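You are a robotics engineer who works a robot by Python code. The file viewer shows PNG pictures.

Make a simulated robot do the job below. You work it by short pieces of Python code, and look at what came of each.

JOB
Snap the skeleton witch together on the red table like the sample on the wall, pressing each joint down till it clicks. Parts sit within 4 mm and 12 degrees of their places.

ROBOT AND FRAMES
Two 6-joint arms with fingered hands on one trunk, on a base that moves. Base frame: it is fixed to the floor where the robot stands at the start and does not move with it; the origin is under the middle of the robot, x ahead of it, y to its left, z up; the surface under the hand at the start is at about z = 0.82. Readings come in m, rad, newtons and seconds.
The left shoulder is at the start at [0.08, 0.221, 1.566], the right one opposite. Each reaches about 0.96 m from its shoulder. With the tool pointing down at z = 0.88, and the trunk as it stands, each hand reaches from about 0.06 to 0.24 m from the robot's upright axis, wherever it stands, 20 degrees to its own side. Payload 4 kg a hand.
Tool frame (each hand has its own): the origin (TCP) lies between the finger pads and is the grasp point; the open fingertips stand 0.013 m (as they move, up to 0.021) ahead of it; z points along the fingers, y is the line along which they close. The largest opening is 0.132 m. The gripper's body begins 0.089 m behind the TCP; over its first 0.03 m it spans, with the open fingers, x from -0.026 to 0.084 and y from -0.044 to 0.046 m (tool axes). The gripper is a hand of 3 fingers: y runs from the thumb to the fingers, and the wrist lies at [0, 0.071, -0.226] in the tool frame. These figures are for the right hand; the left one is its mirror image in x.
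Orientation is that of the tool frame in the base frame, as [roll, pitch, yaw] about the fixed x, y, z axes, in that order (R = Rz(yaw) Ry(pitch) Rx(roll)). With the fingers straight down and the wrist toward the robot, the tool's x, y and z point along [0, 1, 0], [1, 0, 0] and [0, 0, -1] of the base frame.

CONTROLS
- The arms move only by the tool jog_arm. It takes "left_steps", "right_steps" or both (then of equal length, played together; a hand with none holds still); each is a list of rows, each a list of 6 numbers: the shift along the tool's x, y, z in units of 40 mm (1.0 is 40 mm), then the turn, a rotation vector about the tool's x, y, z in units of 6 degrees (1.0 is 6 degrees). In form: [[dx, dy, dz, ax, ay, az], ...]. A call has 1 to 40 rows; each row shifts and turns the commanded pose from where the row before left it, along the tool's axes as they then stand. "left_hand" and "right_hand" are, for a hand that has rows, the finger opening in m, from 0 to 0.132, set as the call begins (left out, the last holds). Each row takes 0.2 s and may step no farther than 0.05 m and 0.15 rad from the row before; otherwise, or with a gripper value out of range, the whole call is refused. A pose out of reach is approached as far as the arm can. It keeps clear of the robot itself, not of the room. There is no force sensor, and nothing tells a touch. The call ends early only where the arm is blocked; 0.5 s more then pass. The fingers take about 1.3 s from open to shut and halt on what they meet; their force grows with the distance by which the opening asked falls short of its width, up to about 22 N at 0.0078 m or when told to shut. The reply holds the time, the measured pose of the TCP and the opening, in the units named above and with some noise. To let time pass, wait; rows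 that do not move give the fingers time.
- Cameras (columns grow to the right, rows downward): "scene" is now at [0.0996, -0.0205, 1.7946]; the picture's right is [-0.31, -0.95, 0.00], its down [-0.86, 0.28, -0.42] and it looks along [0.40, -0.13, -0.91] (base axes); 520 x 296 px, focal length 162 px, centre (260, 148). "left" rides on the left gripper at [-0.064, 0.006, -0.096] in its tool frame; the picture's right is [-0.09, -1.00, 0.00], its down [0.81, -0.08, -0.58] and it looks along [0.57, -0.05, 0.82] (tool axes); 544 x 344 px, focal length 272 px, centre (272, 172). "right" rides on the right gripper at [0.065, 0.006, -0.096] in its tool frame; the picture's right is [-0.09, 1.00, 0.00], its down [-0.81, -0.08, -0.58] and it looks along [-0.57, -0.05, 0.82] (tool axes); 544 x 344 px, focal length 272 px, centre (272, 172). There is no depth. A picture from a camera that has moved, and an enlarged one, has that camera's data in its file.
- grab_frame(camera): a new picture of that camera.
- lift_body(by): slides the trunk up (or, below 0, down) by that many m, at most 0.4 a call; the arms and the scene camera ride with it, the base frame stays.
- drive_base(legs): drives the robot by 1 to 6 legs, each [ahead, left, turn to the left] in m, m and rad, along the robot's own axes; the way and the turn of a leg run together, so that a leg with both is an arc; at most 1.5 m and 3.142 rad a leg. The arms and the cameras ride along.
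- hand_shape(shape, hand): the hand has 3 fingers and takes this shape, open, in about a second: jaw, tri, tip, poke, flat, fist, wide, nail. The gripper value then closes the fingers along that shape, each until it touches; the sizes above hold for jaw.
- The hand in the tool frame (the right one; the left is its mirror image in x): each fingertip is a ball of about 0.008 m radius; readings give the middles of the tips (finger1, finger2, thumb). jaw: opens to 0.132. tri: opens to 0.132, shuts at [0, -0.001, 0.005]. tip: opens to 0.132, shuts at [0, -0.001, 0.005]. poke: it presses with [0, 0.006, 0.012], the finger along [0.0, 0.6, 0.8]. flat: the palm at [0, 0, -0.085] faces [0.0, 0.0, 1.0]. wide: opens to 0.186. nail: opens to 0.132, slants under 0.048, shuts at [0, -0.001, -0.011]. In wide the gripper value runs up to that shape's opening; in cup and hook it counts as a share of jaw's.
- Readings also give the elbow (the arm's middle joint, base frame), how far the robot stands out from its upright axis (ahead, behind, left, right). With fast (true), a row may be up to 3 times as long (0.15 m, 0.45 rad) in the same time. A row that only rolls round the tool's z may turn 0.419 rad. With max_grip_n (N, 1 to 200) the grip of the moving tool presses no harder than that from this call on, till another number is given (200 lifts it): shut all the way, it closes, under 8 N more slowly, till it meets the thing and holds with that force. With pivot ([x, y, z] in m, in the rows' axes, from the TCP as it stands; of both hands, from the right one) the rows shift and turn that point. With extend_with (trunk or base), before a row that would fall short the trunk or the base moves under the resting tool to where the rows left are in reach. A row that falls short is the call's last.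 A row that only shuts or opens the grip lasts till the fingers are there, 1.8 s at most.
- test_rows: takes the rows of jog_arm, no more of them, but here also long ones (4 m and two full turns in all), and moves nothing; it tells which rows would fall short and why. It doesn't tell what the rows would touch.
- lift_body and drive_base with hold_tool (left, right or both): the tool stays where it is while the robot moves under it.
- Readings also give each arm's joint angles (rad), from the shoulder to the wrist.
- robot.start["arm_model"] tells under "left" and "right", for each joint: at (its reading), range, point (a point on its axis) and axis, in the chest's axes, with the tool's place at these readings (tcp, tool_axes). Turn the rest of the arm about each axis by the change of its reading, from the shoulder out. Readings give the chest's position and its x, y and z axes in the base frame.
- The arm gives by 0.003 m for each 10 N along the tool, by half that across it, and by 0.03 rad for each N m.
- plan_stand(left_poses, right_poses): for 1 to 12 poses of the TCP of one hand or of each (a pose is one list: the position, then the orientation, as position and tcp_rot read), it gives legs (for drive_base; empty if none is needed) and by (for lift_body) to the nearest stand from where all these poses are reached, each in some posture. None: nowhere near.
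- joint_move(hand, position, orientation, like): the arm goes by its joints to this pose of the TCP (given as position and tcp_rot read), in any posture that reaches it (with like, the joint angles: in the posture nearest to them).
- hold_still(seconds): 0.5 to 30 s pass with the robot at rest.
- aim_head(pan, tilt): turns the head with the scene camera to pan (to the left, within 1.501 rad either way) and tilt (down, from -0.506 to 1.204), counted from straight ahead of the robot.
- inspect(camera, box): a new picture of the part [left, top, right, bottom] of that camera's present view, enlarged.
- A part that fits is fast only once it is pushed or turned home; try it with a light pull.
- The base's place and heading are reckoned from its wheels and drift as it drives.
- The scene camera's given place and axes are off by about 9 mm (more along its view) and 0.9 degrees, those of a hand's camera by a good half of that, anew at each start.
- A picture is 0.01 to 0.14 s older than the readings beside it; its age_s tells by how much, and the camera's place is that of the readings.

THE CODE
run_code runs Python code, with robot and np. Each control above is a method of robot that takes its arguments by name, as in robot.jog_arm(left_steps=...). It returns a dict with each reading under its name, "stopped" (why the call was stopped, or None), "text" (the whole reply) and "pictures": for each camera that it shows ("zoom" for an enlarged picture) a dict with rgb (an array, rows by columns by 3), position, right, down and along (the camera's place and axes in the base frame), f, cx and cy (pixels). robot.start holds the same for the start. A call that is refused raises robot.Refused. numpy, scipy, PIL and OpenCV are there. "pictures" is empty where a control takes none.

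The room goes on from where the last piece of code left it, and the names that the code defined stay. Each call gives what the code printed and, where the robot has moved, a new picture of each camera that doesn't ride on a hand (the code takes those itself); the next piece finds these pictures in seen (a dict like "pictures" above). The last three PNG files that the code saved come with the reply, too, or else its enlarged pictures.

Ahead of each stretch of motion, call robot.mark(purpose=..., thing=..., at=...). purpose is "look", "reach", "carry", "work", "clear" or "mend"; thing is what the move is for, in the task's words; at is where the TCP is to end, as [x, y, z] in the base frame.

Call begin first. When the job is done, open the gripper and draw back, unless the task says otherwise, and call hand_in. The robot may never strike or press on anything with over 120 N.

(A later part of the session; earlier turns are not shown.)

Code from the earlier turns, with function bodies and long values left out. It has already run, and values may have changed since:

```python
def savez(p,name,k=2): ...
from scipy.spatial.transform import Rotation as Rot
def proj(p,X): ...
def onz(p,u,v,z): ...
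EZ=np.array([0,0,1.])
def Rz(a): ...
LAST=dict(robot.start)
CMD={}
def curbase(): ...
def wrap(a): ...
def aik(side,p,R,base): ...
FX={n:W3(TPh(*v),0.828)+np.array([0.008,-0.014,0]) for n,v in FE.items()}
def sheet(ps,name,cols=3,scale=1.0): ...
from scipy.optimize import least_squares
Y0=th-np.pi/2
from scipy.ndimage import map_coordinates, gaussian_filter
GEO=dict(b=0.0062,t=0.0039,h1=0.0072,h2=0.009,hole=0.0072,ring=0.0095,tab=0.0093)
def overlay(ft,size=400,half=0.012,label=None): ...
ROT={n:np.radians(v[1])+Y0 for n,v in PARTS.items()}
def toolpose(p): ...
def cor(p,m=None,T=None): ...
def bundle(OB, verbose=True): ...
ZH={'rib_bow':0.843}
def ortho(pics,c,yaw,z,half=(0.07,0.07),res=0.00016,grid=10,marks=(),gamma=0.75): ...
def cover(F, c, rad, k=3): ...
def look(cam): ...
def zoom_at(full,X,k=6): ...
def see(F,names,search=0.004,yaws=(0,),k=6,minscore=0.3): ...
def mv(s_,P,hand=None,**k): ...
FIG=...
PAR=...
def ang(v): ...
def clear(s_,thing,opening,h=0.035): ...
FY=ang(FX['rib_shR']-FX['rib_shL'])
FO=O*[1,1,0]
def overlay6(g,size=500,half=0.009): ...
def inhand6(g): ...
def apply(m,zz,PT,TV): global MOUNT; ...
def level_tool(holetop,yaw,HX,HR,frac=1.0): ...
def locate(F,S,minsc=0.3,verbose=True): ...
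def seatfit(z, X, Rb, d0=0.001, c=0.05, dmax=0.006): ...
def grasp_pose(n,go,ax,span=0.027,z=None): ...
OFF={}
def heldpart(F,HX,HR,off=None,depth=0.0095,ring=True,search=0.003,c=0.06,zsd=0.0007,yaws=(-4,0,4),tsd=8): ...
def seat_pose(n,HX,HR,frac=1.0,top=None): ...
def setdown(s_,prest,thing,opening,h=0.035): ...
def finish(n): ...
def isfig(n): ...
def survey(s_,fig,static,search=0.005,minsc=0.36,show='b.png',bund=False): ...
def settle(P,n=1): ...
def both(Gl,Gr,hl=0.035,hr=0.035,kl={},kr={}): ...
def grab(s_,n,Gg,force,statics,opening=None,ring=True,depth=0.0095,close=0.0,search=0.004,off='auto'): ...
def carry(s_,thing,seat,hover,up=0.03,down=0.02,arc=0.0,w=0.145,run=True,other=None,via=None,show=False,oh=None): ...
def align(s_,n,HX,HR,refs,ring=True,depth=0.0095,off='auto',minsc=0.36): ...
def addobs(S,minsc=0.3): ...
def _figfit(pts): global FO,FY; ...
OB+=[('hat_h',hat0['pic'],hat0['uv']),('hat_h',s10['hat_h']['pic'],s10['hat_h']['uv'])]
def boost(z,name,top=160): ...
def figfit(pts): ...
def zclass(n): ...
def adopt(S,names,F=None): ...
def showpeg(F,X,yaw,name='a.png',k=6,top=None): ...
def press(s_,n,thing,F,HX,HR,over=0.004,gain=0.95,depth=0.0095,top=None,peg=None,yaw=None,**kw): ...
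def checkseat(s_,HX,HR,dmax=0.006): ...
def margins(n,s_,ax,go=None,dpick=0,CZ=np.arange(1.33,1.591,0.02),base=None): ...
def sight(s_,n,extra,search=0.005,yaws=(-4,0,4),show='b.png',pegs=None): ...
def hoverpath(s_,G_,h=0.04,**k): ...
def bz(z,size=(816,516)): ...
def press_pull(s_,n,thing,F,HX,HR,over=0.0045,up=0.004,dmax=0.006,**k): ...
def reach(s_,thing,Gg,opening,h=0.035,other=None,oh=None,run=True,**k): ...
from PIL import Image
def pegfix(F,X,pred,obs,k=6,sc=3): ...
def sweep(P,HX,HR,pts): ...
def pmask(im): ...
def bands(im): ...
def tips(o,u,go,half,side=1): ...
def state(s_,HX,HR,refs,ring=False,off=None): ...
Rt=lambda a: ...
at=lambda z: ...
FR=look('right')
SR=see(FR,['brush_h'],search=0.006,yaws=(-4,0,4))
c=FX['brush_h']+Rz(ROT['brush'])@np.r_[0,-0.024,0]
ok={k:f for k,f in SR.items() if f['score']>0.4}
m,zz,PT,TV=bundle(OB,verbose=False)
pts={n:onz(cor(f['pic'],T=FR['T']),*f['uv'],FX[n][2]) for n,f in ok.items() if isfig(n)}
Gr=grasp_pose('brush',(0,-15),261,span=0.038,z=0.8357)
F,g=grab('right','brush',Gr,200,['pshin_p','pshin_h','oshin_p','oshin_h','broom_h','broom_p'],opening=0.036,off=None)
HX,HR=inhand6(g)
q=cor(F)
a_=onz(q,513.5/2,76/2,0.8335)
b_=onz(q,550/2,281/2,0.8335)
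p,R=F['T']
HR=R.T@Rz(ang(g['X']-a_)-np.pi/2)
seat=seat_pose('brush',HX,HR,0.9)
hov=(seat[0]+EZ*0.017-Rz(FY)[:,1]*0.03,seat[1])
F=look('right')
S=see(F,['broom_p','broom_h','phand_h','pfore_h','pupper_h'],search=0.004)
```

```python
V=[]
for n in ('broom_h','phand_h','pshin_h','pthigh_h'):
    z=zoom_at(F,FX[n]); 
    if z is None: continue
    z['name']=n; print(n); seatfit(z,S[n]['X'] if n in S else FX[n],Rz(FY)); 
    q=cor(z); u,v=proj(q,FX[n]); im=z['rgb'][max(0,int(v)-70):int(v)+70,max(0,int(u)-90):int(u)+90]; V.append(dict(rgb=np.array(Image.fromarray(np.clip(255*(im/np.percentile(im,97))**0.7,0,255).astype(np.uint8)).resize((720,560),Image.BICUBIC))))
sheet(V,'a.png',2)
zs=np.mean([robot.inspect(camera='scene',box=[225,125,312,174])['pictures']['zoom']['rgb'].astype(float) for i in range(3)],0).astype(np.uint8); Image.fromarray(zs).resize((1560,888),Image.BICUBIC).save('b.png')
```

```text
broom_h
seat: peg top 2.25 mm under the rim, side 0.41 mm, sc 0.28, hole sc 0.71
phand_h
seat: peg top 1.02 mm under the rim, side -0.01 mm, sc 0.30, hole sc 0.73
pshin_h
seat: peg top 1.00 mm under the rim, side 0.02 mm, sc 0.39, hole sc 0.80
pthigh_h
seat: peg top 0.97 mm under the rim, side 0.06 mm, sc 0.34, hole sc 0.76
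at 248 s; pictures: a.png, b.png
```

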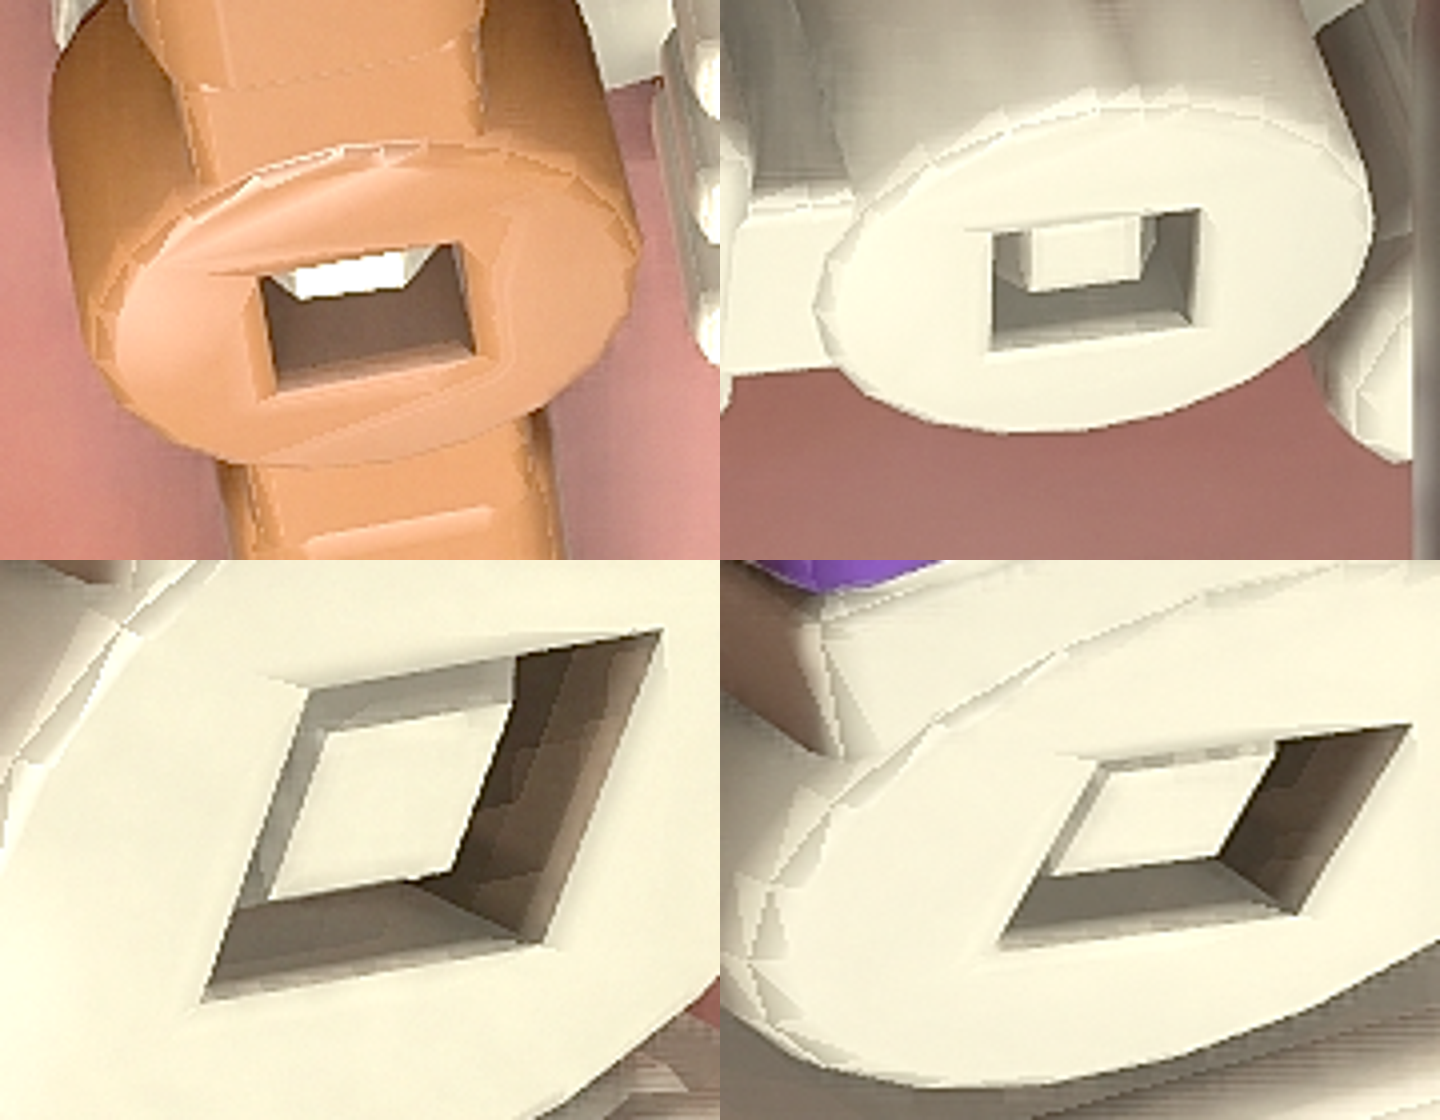

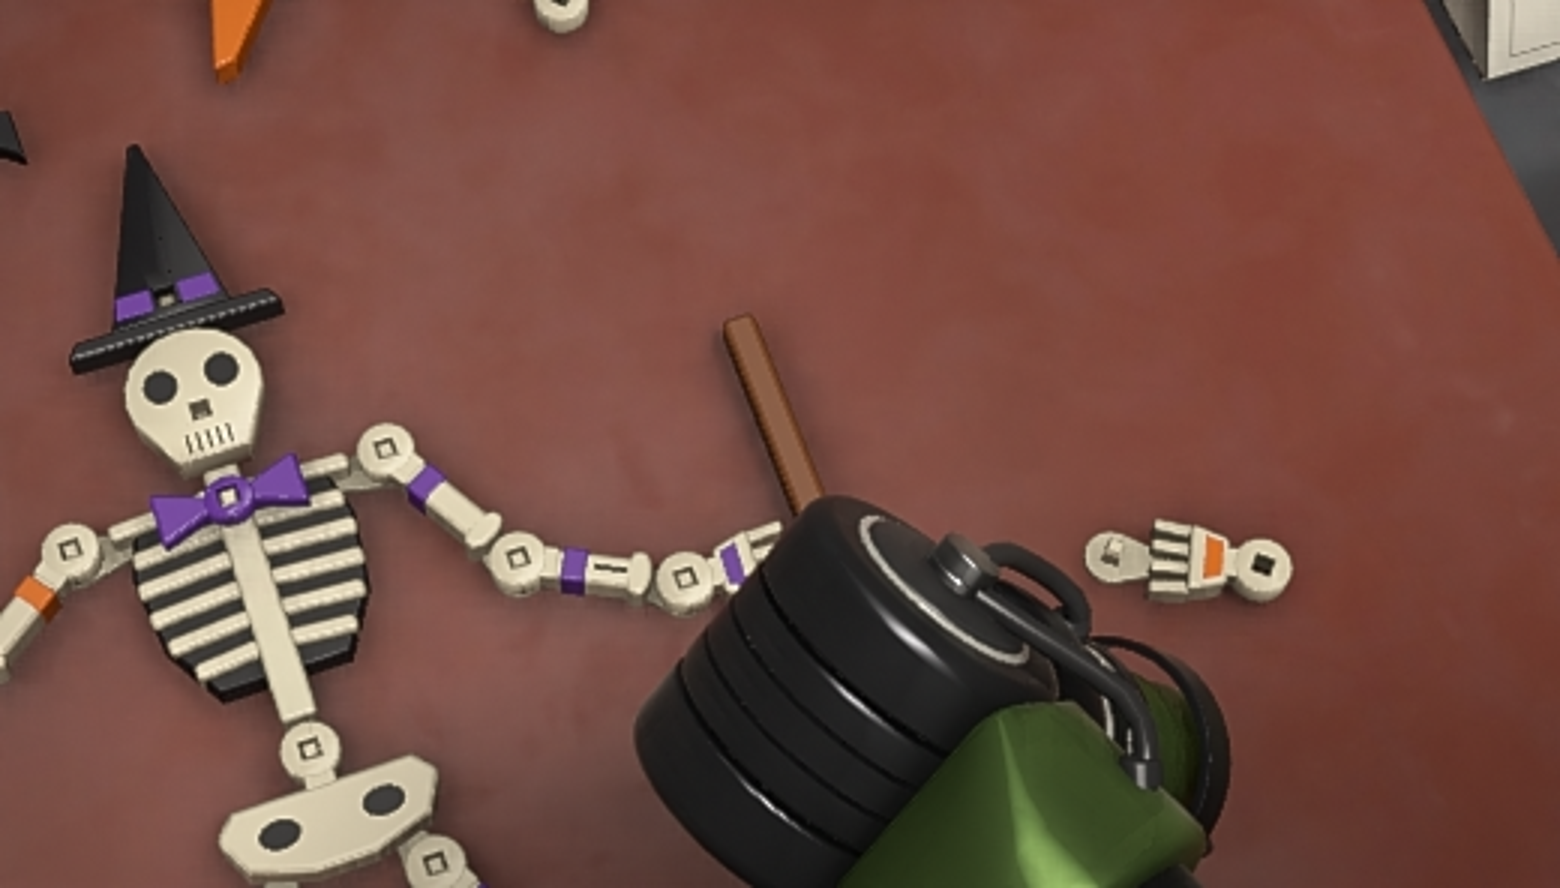

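```python
print(GEO)
S.update(see(F,['pshin_h','pthigh_h','ohand_p'],search=0.004)); refs={k:S[k] for k in ('phand_h','pshin_h','pthigh_h','ohand_p') if S[k]['score']>0.38}; locate(F,refs)
f=S['broom_p']; pg=onz(cor(f['pic'],T=F['T']),*f['uv'],ZH['peg']+0.0002); print(np.round(Rz(FY).T@(pg-FX['broom_p'])*1e3,2)); FX['broom_p']=pg
g=heldpart(F,HX,HR,None); HX=inhand6(g)[0]
seat=seat_pose('brush',HX,HR,0.9); err=(F['T'][0]-CMD['right'][0])*[1,1,0]; hov=(seat[0]+EZ*0.015-err,seat[1]); c0=CMD['right']
robot.mark(purpose='carry',thing='brush',at=[float(x) for x in seat[0]])
mv('right',[(c0[0]+(hov[0]-c0[0])*k,hov[1]) for k in (0.35,0.8,1,1)])
F,HX,HR_=align('right','brush',HX,HR,list(refs),off=None)
showpeg(F,FX['broom_p'],FY,'b.png')
```

```text
{'b': 0.0059, 't': 0.0038, 'h1': 0.0071, 'h2': 0.0087, 'hole': 0.0068, 'ring': 0.009, 'tab': 0.0093}
pshin_h sc 0.64 d mm [-0.01  1.19  0.  ] yaw 1.2
pthigh_h sc 0.56 d mm [0.5  1.34 0.  ] yaw 0.2
ohand_p sc 0.41 d mm [-0.59  0.26  0.  ] yaw 47.0
locate: corr mm [ 0.78 -0.58 -0.57] mrad [-1.81  0.    0.75] res {'phand_h': np.float64(1.3), 'pshin_h': np.float64(0.7), 'pthigh_h': np.float64(1.1), 'ohand_p': np.float64(0.8)} vs cmd [ 0.06  0.13 -0.66]
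[-1.54  0.88  0.19]
sc 0.51 top(tool) [-14.5    1.03   0.61] bottom(tool) [-14.26   0.42  10.09] lean toward tool x,y deg [-1.5  3.7] world z 0.8497 yaw 0.4
right t 249.4 pos [ 0.4386 -0.1654  0.8486] err mm [ 1.  -0.1 -0.3] rot deg [ 0.14  0.03 -0.23] open 0.0212 cz 1.5012
right fused-cmd mm [ 0.2  0.4 -0.8] deg [ 0.07  0.09 -0.16]
phand_h sc 0.57 d mm [ 0.71 -0.39  0.  ] yaw 0.7
ohand_p sc 0.12 d mm [1.25 3.9  0.  ] yaw 49.5
locate: corr mm [-0.39  0.37 -0.21] mrad [-0.    0.05  0.03] res {'phand_h': np.float64(0.1)} vs cmd [-0.22  0.75 -1.  ]
sc 0.44 top(tool) [-14.06   1.03   0.18] bottom(tool) [-14.08   0.44   9.66] lean toward tool x,y deg [0.2 3.5] world z 0.8478 yaw 0.2
peg-bottom [ 0.76 -0.46 -5.85] tilt [0.2 1.5] yaw err -0.66
at 249 s; pictures: scene, l.png, a.png, b.png
```

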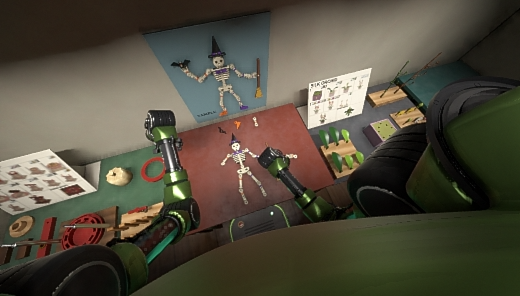

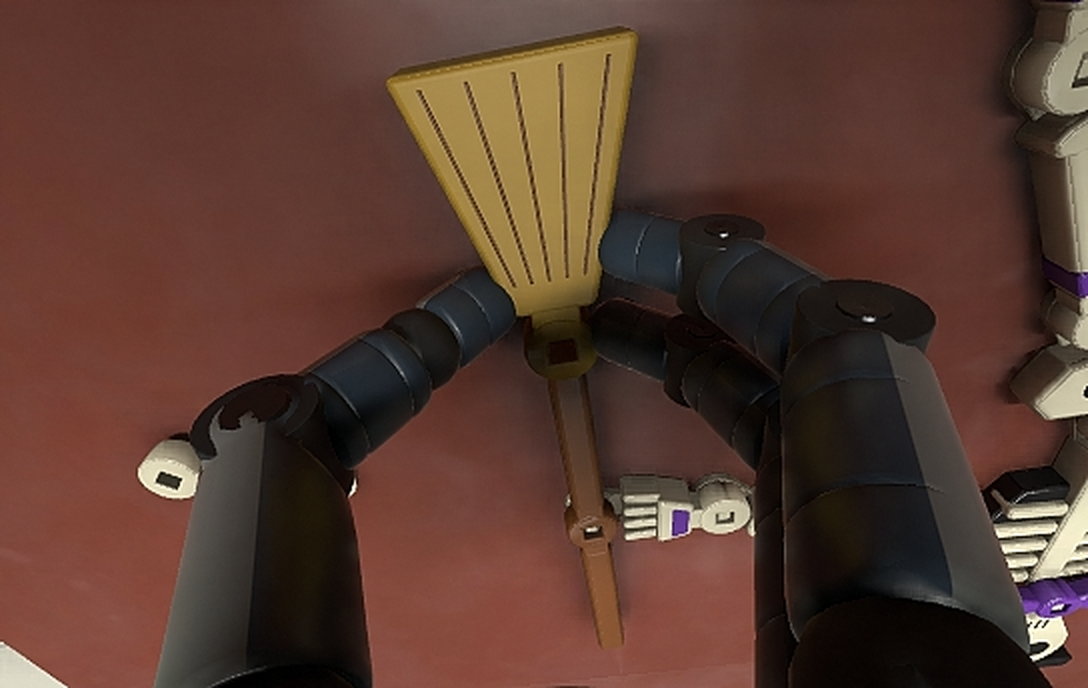

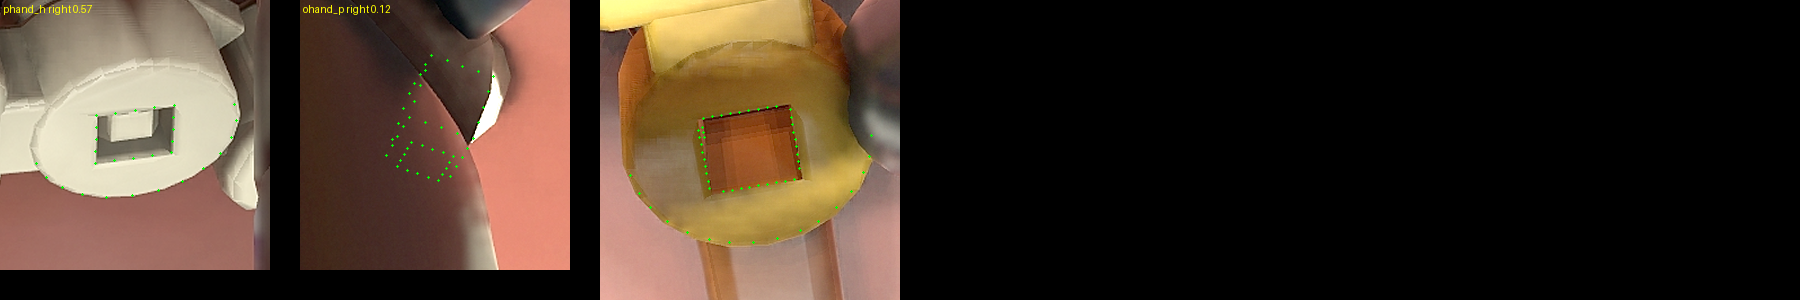

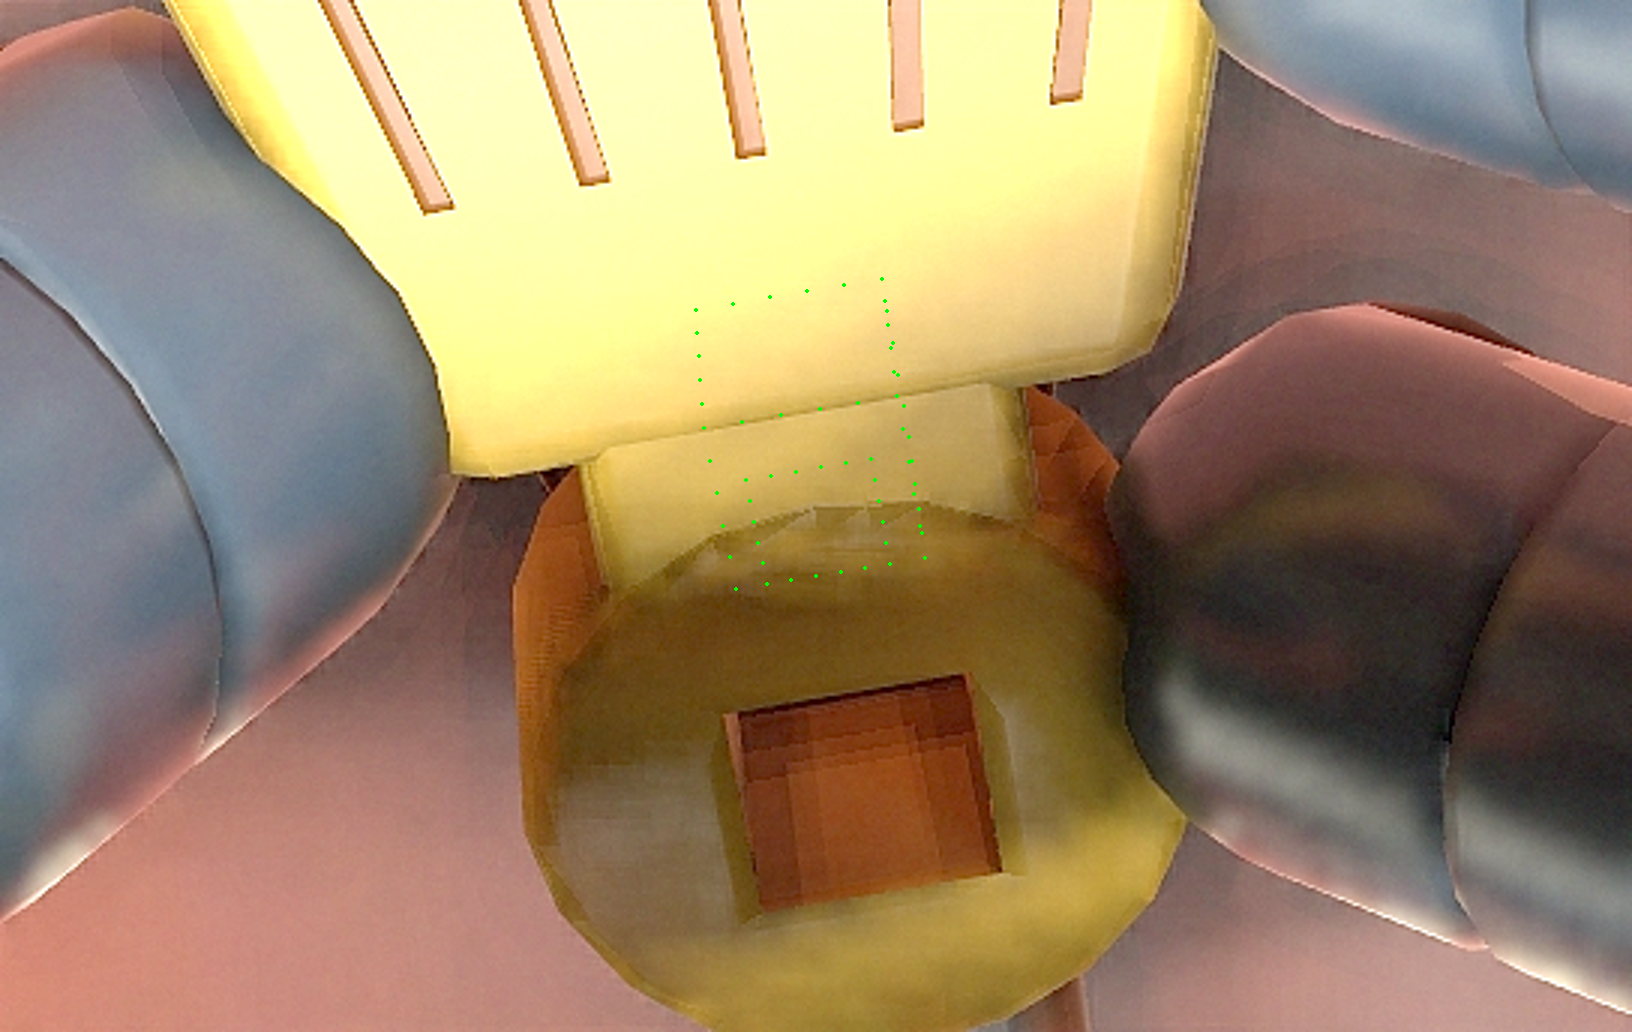

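```python
def press_read(s_,n,thing,F,HX,HR,over=0.005,dmax=0.006,**k):
    press(s_,n,thing,F,HX,HR,over=over,**k); return read(s_,HX,HR,dmax)
def read(s_,HX,HR,dmax=0.006,name='pressed'):
    F1=look(s_); p,R=F1['T']; z1=zoom_at(F1,p+R@HX); z1['name']=name; f,x=seatfit(z1,p+R@HX,R@HR,dmax=dmax); print('TCP z %.4f'%p[2],LAST[s_+'_fingertips'])
    sheet([bz(z1),dict(rgb=np.array(Image.fromarray(F1['rgb']).resize((816,516),Image.LANCZOS)))],'a.png',2); return F1,z1,x
F1,z1,x=press_read('right','brush','brush',F,HX,HR,over=0.005,yaw=FY-np.radians(0.8)); cpress=CMD['right']
```

```text
to seat mm 14.41 gap 5.85 shift [ 0.71 -0.64 -0.  ] yaw 0.0
right t 250.7 pos [ 0.4391 -0.166   0.839 ] err mm [ 0.8 -0.1  9.5] rot deg [-0.12 -0.37 -0.23] open 0.0228 cz 1.5033
right fused-cmd mm [0.5 0.1 9. ] deg [-0.1  -0.38 -0.26]
seat: peg top 1.91 mm under the rim, side 0.14 mm, sc 0.16, hole sc 0.50
TCP z 0.8386 [[0.0119, 0.0176, 0.0036], [-0.0112, 0.0153, 0.0032], [-0.0002, -0.0174, 0.0027]]
at 251 s; pictures: scene, a.png
```

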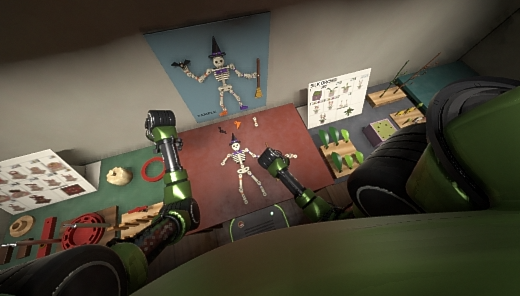

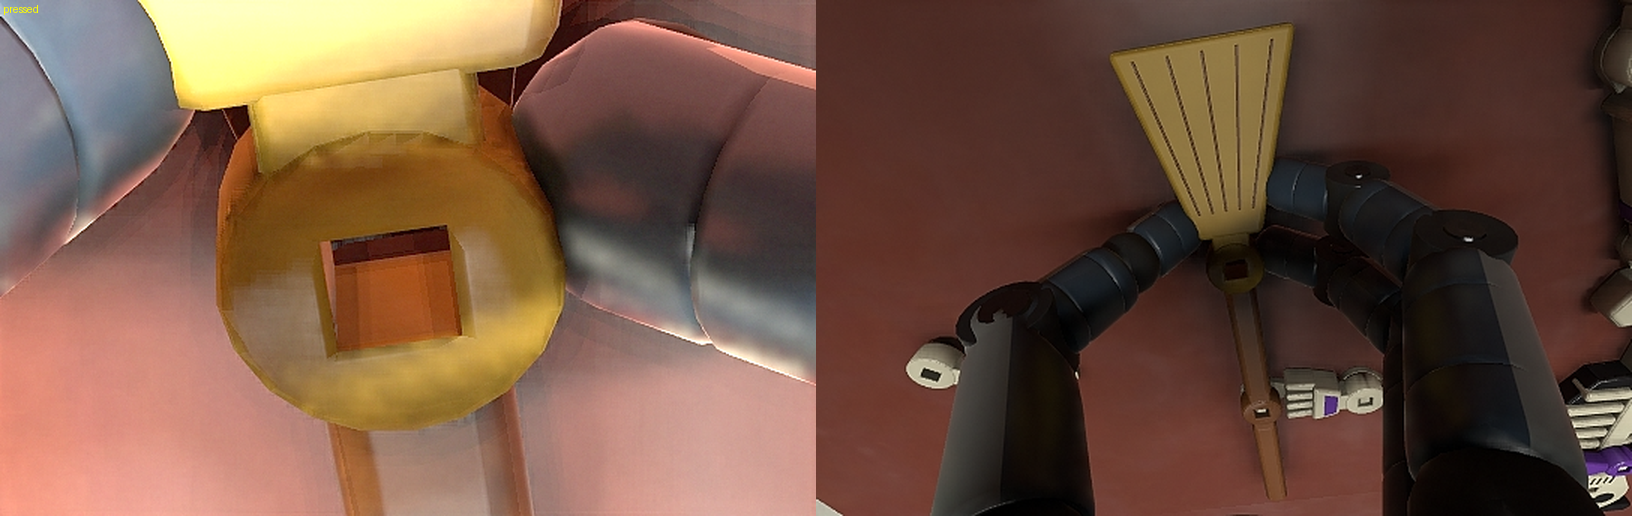

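```python
c=CMD['right']; robot.mark(purpose='mend',thing='brush',at=[float(x) for x in c[0]+EZ*0.018])
mv('right',[(c[0]+EZ*h,c[1]) for h in (0.008,0.015,0.018,0.018)])
Fp=F; F=look('right'); S3=see(F,['phand_h','broom_h','ohand_h'],search=0.004); locate(F,{k:S3[k] for k in ('phand_h','ohand_h')})
g=heldpart(F,HX,HR,None,yaws=(-2,0,2)); savez(F,'l.png')
f=S['broom_p']; zp=dict(f['pic']); print(zp.keys())
A=ortho([zp],FX['broom_p'],FY,0.8325,(0.016,0.022),0.00005,grid=5,marks=[(0,0,9.2),(0,0,1.9)],gamma=0.45)
B=ortho([zp],FX['broom_p'],FY,0.8237,(0.016,0.022),0.00005,grid=5,marks=[(0,0,9.2),(0,0,2.95)],gamma=0.45)
sheet([A,B,overlay6(g,500,0.011)],'a.png',3)
```

```text
right t 251.8 pos [ 0.4394 -0.1644  0.847 ] err mm [ 1.1  1.5 -0.5] rot deg [ 0.06 -0.   -0.12] open 0.023 cz 1.5022
right fused-cmd mm [-0.1  1.  -1.2] deg [ 0.04  0.08 -0.13]
phand_h sc 0.56 d mm [-0.41 -0.51  0.  ] yaw 0.5
broom_h sc 0.58 d mm [ 1.35 -1.45  0.  ] yaw 0.2
ohand_h sc 0.67 d mm [-0.04  0.16  0.  ] yaw 47.0
locate: corr mm [-0.27  0.5   0.46] mrad [-0.1  -0.01  0.07] res {'phand_h': np.float64(0.2), 'ohand_h': np.float64(0.1)} vs cmd [-0.39  1.49 -0.73]
sc 0.43 top(tool) [-15.89   0.95   0.1 ] bottom(tool) [-16.1    0.41   9.58] lean toward tool x,y deg [1.3 3.3] world z 0.8468 yaw 1.2
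dict_keys(['position', 'right', 'down', 'along', 'f', 'cx', 'cy', 'age_s', 'rgb', 'cam', 't', 'tool', 'T', 'name'])
at 252 s; pictures: scene, l.png, a.png
```

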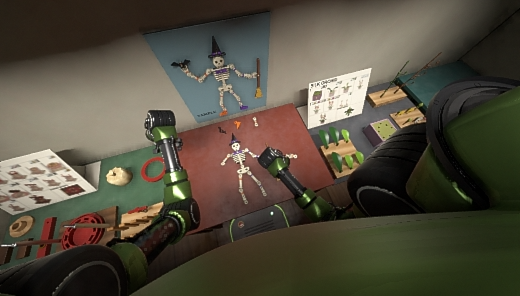

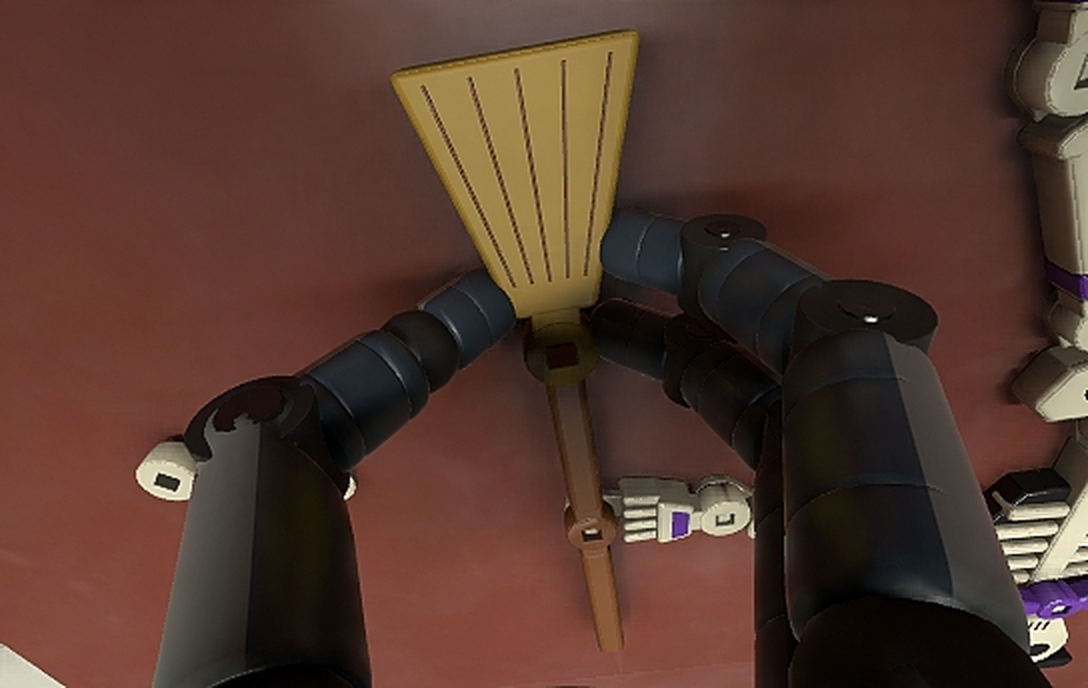

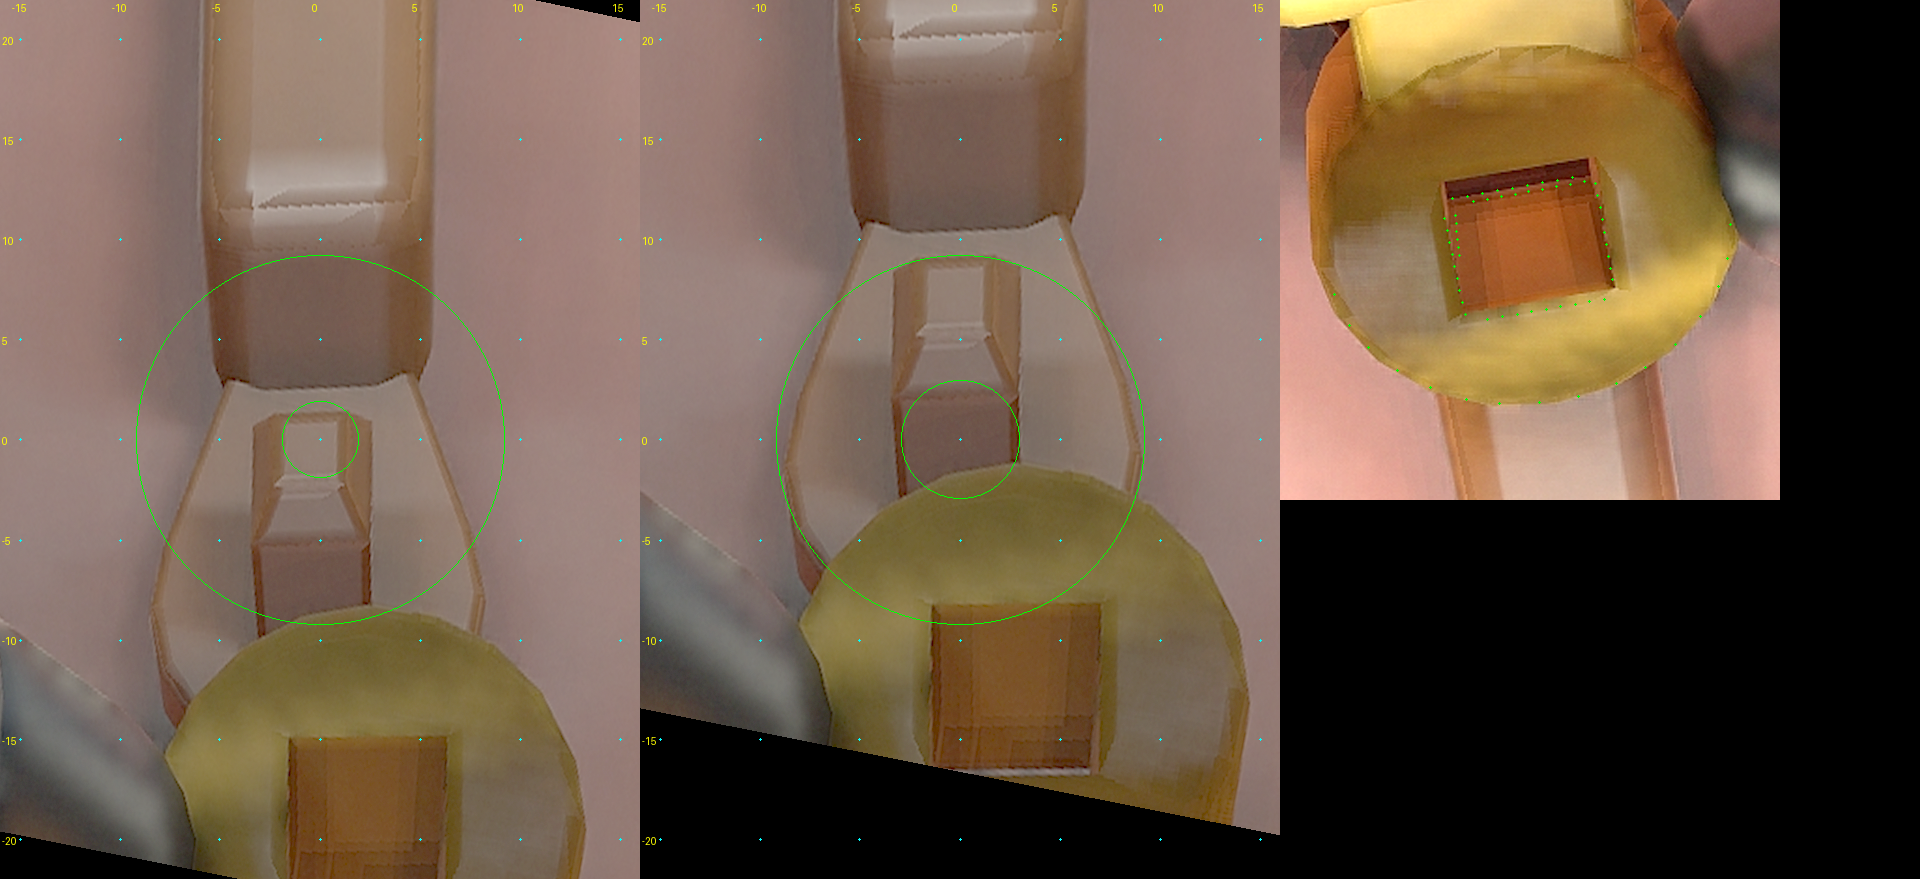

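```python
import cv2
def track(Fa,Fb,Xa,Ra,poly,z=0.0):
    # pose change of a flat part's top between two pictures of the same camera; Xa,Ra in the tool frame
    I=(np.zeros(3),np.eye(3)); q=cor(Fa,T=I); q2=cor(Fb,T=I)
    poly=np.array(poly,float); lo,hi=poly.min(0),poly.max(0); gx,gy=np.meshgrid(np.arange(lo[0],hi[0],0.25),np.arange(lo[1],hi[1],0.25)); pp=np.c_[gx.ravel(),gy.ravel()]
    ins=np.array([cv2.pointPolygonTest(poly.astype(np.float32),(float(a),float(b)),False)>=0 for a,b in pp]); L=np.c_[pp[ins],np.full(ins.sum(),z)]*1e-3
    def hp(F):
        g_=np.log(F['rgb'].astype(float).mean(2)+4); return gaussian_filter(g_,0.7)-gaussian_filter(g_,3)
    A,B=hp(Fa),hp(Fb); smp=lambda im,uv:map_coordinates(im,[uv[:,1]-0.5,uv[:,0]-0.5],order=3); a=smp(A,proj(q,Xa+L@Ra.T))
    pose=lambda x:(Xa+x[:3]*1e-3,Ra@Rot.from_rotvec(np.radians(x[3:])).as_matrix())
    def rs(x): X,R=pose(x); return smp(B,proj(q2,X+L@R.T))-a
    best=min((least_squares(rs,x0,diff_step=None,x_scale=1.0,loss='soft_l1',f_scale=0.05,jac='3-point') for x0 in ([0,0,0,0,0,0.],[0,0,-1,2,0,0.],[0,0,-1,-2,0,0.])),key=lambda s:s.cost)
    print('moved',np.round(best.x,2),'rms %.3f of %.3f'%(np.std(best.fun),np.std(a))); return pose(best.x)
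HX0=np.array([-14.3,1.03,0.65])*1e-3
Xn,Rn=track(Fp,F,HX0,HR,[(-10.5,-16),(10.5,-16),(23.5,-66),(-23.5,-66)])
print(np.round(Xn*1e3,2),np.round(np.degrees(Rn[:2,2]),1),np.round(np.degrees(HR[:2,2]),1))
S3.update(see(F,['bow_h','pthigh_h','pelvis_h'],search=0.004)); F['T']=toolpose(F); locate(F,{k:f for k,f in S3.items() if k!='broom_h' and f['score']>0.36})
p,R=F['T']; zh=zoom_at(F,p+R@Xn); zh['name']='h'; q=cor(zh,T=F['T'])
g2=dict(g,X=p+R@Xn,R=R@Rn,pic=zh)
c=FX['phand_p']+Rz(FY)@np.r_[0,-0.02,0]
A=ortho(cover(F,c,0.08,k=4),c,FY,0.8335,(0.03,0.09),0.00018,grid=10,gamma=0.5)
sheet([A,overlay6(g2,700,0.011)],'a.png',2)
```

```text
moved [ 0.21 -0.07 -2.19  3.79 -1.22 -0.75] rms 0.048 of 0.144
[-14.09   0.96  -1.54] [3.7 3.2] [-0.2  2.3]
bow_h sc 0.60 d mm [0.44 0.62 0.  ] yaw 0.7
locate: corr mm [ 0.2  -0.06 -0.12] mrad [-0.45  0.46 -0.85] res {'phand_h': np.float64(1.6), 'ohand_h': np.float64(0.4), 'bow_h': np.float64(1.0)} vs cmd [-0.19  1.43 -0.85]
at 252 s; pictures: a.png
```

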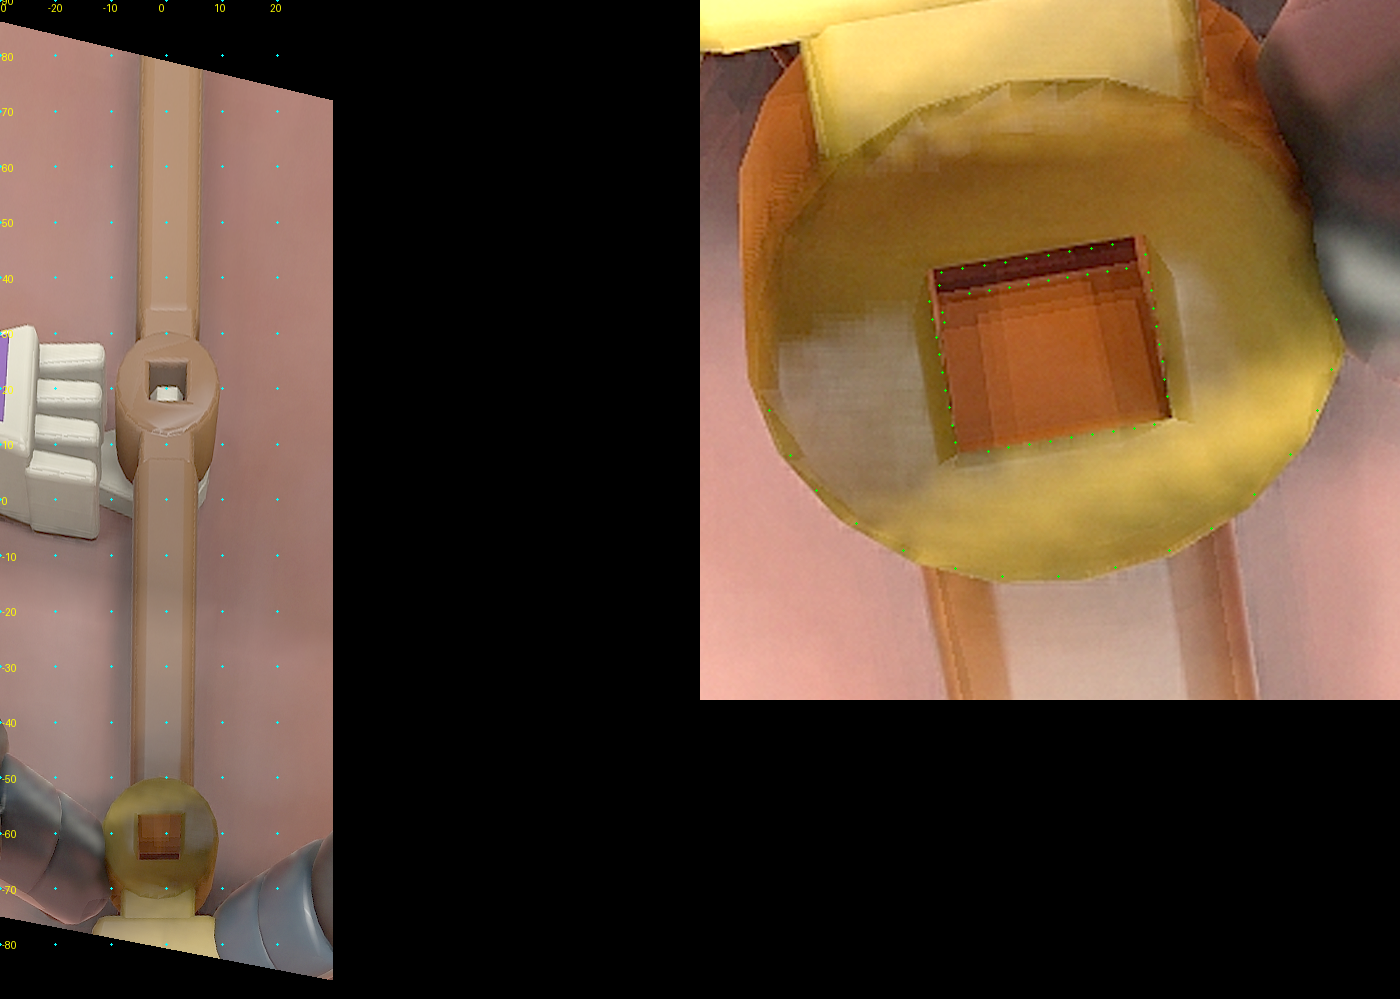

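```python
pg=FX['phand_p']+Rz(FY)@np.r_[-0.0009,-0.0919,0]; pg[2]=0.8326; print(np.round(Rz(FY).T@(pg-FX['broom_p'])*1e3,2)); FX['broom_p']=pg
HX,HR=Xn,Rn; bot=p+R@(HX-HR[:,2]*0.0095); print('now: peg-bottom (fig)',np.round(Rz(FY).T@(pg-bot)*1e3,2))
seat=level_tool(np.r_[pg[:2],ZH['ring']],FY-np.radians(0.7),HX,HR,0.85); err=(F['T'][0]-CMD['right'][0])*[1,1,1]; hov=(seat[0]+EZ*0.0125-err,seat[1]); c0=CMD['right']
print(np.round((hov[0]-c0[0])*1e3,1),aik('right',*hov,curbase())[1])
dr=Rot.from_matrix(c0[1].T@hov[1]).as_rotvec(); Fq=F
robot.mark(purpose='carry',thing='brush',at=[float(x) for x in seat[0]])
mv('right',[(c0[0]+(hov[0]-c0[0])*k,c0[1]@Rot.from_rotvec(dr*k).as_matrix()) for k in (0.5,1,1)])
F=look('right'); S3=see(F,['phand_h','ohand_h','bow_h','pthigh_h','pelvis_h'],search=0.004); locate(F,S3,0.36)
HX,HR=track(Fp,F,HX0,R.T@R@np.array(HR0) if False else HRg,[(-10.5,-16),(10.5,-16),(23.5,-66),(-23.5,-66)]) if False else (HX,HR)
p,R=F['T']; bot=p+R@(HX-HR[:,2]*0.0095); print('peg-bottom (fig)',np.round(Rz(FY).T@(pg-bot)*1e3,2),'tilt',np.round(np.degrees((Rz(FY).T@R@HR)[:2,2]),1))
zh=zoom_at(F,p+R@HX); zh['name']='h'; sheet([overlay6(dict(g,X=p+R@HX,R=R@HR,pic=zh),600,0.011)],'a.png',1); savez(F,'l.png')
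```

```text
[ 0.64 -0.78  0.12]
now: peg-bottom (fig) [ 0.99 -1.24 -6.2 ]
[-1.  -1.  -1.6] 0.22943811544391002
right t 252.5 pos [ 0.4379 -0.1668  0.8462] err mm [0.6 0.1 0.2] rot deg [ 0.25 -0.1  -0.07] open 0.0223 cz 1.5022
right fused-cmd mm [-0.1  0.5 -0.6] deg [ 0.28  0.05 -0.09]
phand_h sc 0.55 d mm [ 0.18 -0.62  0.  ] yaw 0.2
ohand_h sc 0.70 d mm [-0.05 -1.03  0.  ] yaw 47.1
bow_h sc 0.41 d mm [1.15 0.67 0.  ] yaw 1.2
locate: corr mm [ 0.54  0.49 -0.52] mrad [-0.54  0.66 -1.25] res {'phand_h': np.float64(2.6), 'ohand_h': np.float64(0.4), 'bow_h': np.float64(1.4)} vs cmd [ 0.48  0.97 -1.17]
peg-bottom (fig) [-0.38 -0.83 -3.46] tilt [-0.3 -0.4]
at 253 s; pictures: scene, a.png, l.png
```

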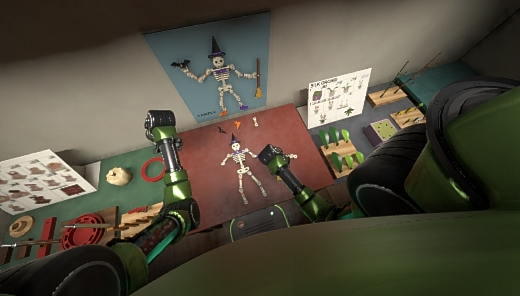

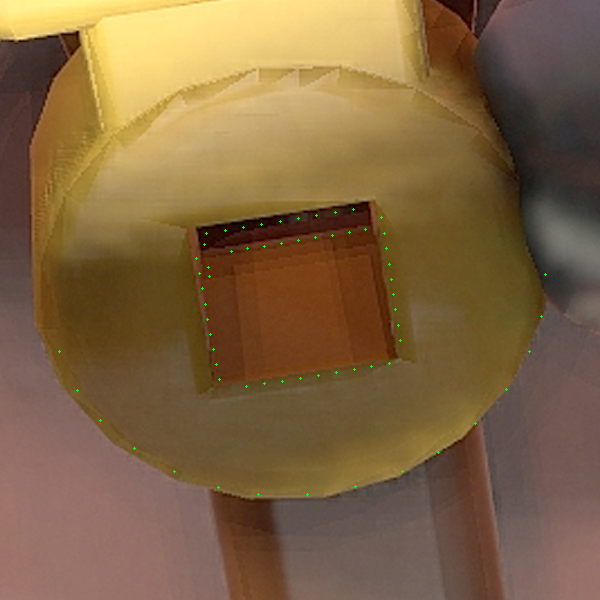

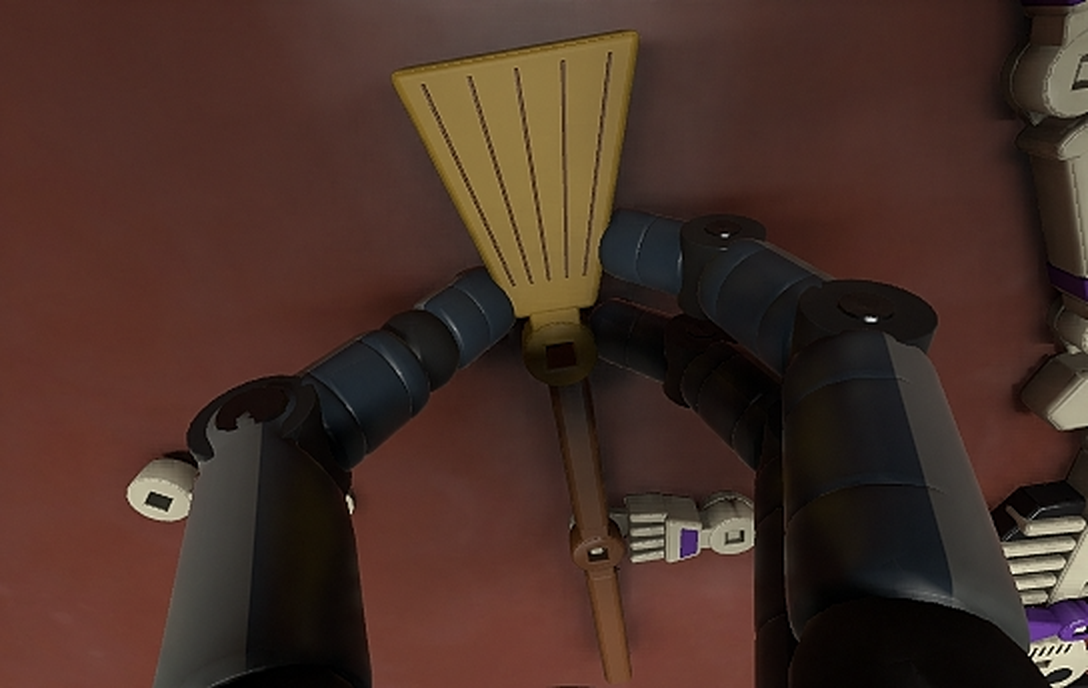

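```python
c0=CMD['right']; d=Rz(FY)@np.r_[-0.0001,-0.0009,0]
robot.mark(purpose='work',thing='brush',at=[float(x) for x in c0[0]+d-EZ*0.012])
mv('right',[(c0[0]+d-EZ*h,c0[1]) for h in (0.001,0.004,0.007,0.0095,0.011)])
F1,z1,x=read('right',HX,HR,dmax=0.009)
```

```text
right t 253.8 pos [ 0.437  -0.1659  0.8367] err mm [0.5 0.7 1.7] rot deg [ 0.27 -0.04 -0.12] open 0.0226 cz 1.5023
right fused-cmd mm [0.3 0.6 2.4] deg [ 0.26 -0.02 -0.14]
seat: peg top 6.07 mm under the rim, side -0.04 mm, sc 0.29, hole sc 0.51
TCP z 0.8373 [[0.0123, 0.0186, 0.0047], [-0.0125, 0.0146, 0.0049], [-0.0002, -0.0174, 0.0027]]
at 254 s; pictures: scene, a.png
```

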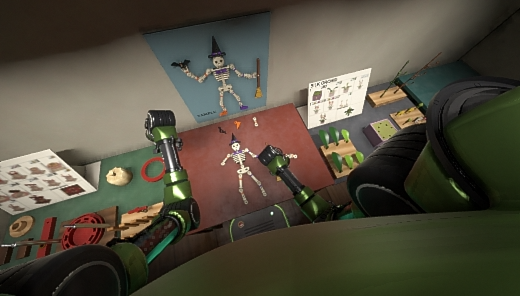

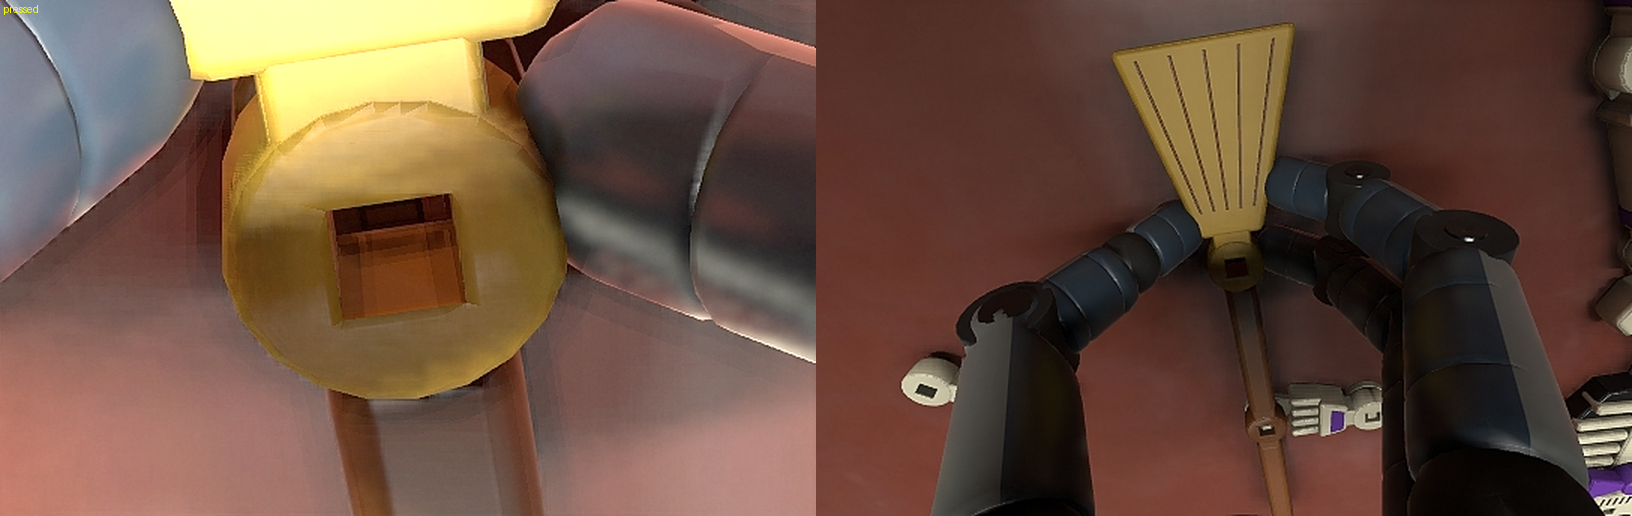

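```python
c0=CMD['right']; robot.mark(purpose='work',thing='brush',at=[float(x) for x in c0[0]-EZ*0.008])
mv('right',[(c0[0]-EZ*h,c0[1]) for h in (0.003,0.006,0.008,0.008)])
F1,z1,x=read('right',HX,HR,dmax=0.009)
```

```text
right t 254.6 pos [ 0.4378 -0.1665  0.8328] err mm [1.3 0.1 5.8] rot deg [ 0.21 -0.03 -0.23] open 0.0226 cz 1.5017
right fused-cmd mm [0.9 0.4 6.1] deg [ 0.13  0.04 -0.27]
seat: peg top 2.93 mm under the rim, side -0.04 mm, sc 0.30, hole sc 0.66
TCP z 0.8330 [[0.0123, 0.0186, 0.0047], [-0.0125, 0.0146, 0.0049], [-0.0002, -0.0174, 0.0027]]
at 255 s; pictures: scene, a.png
```

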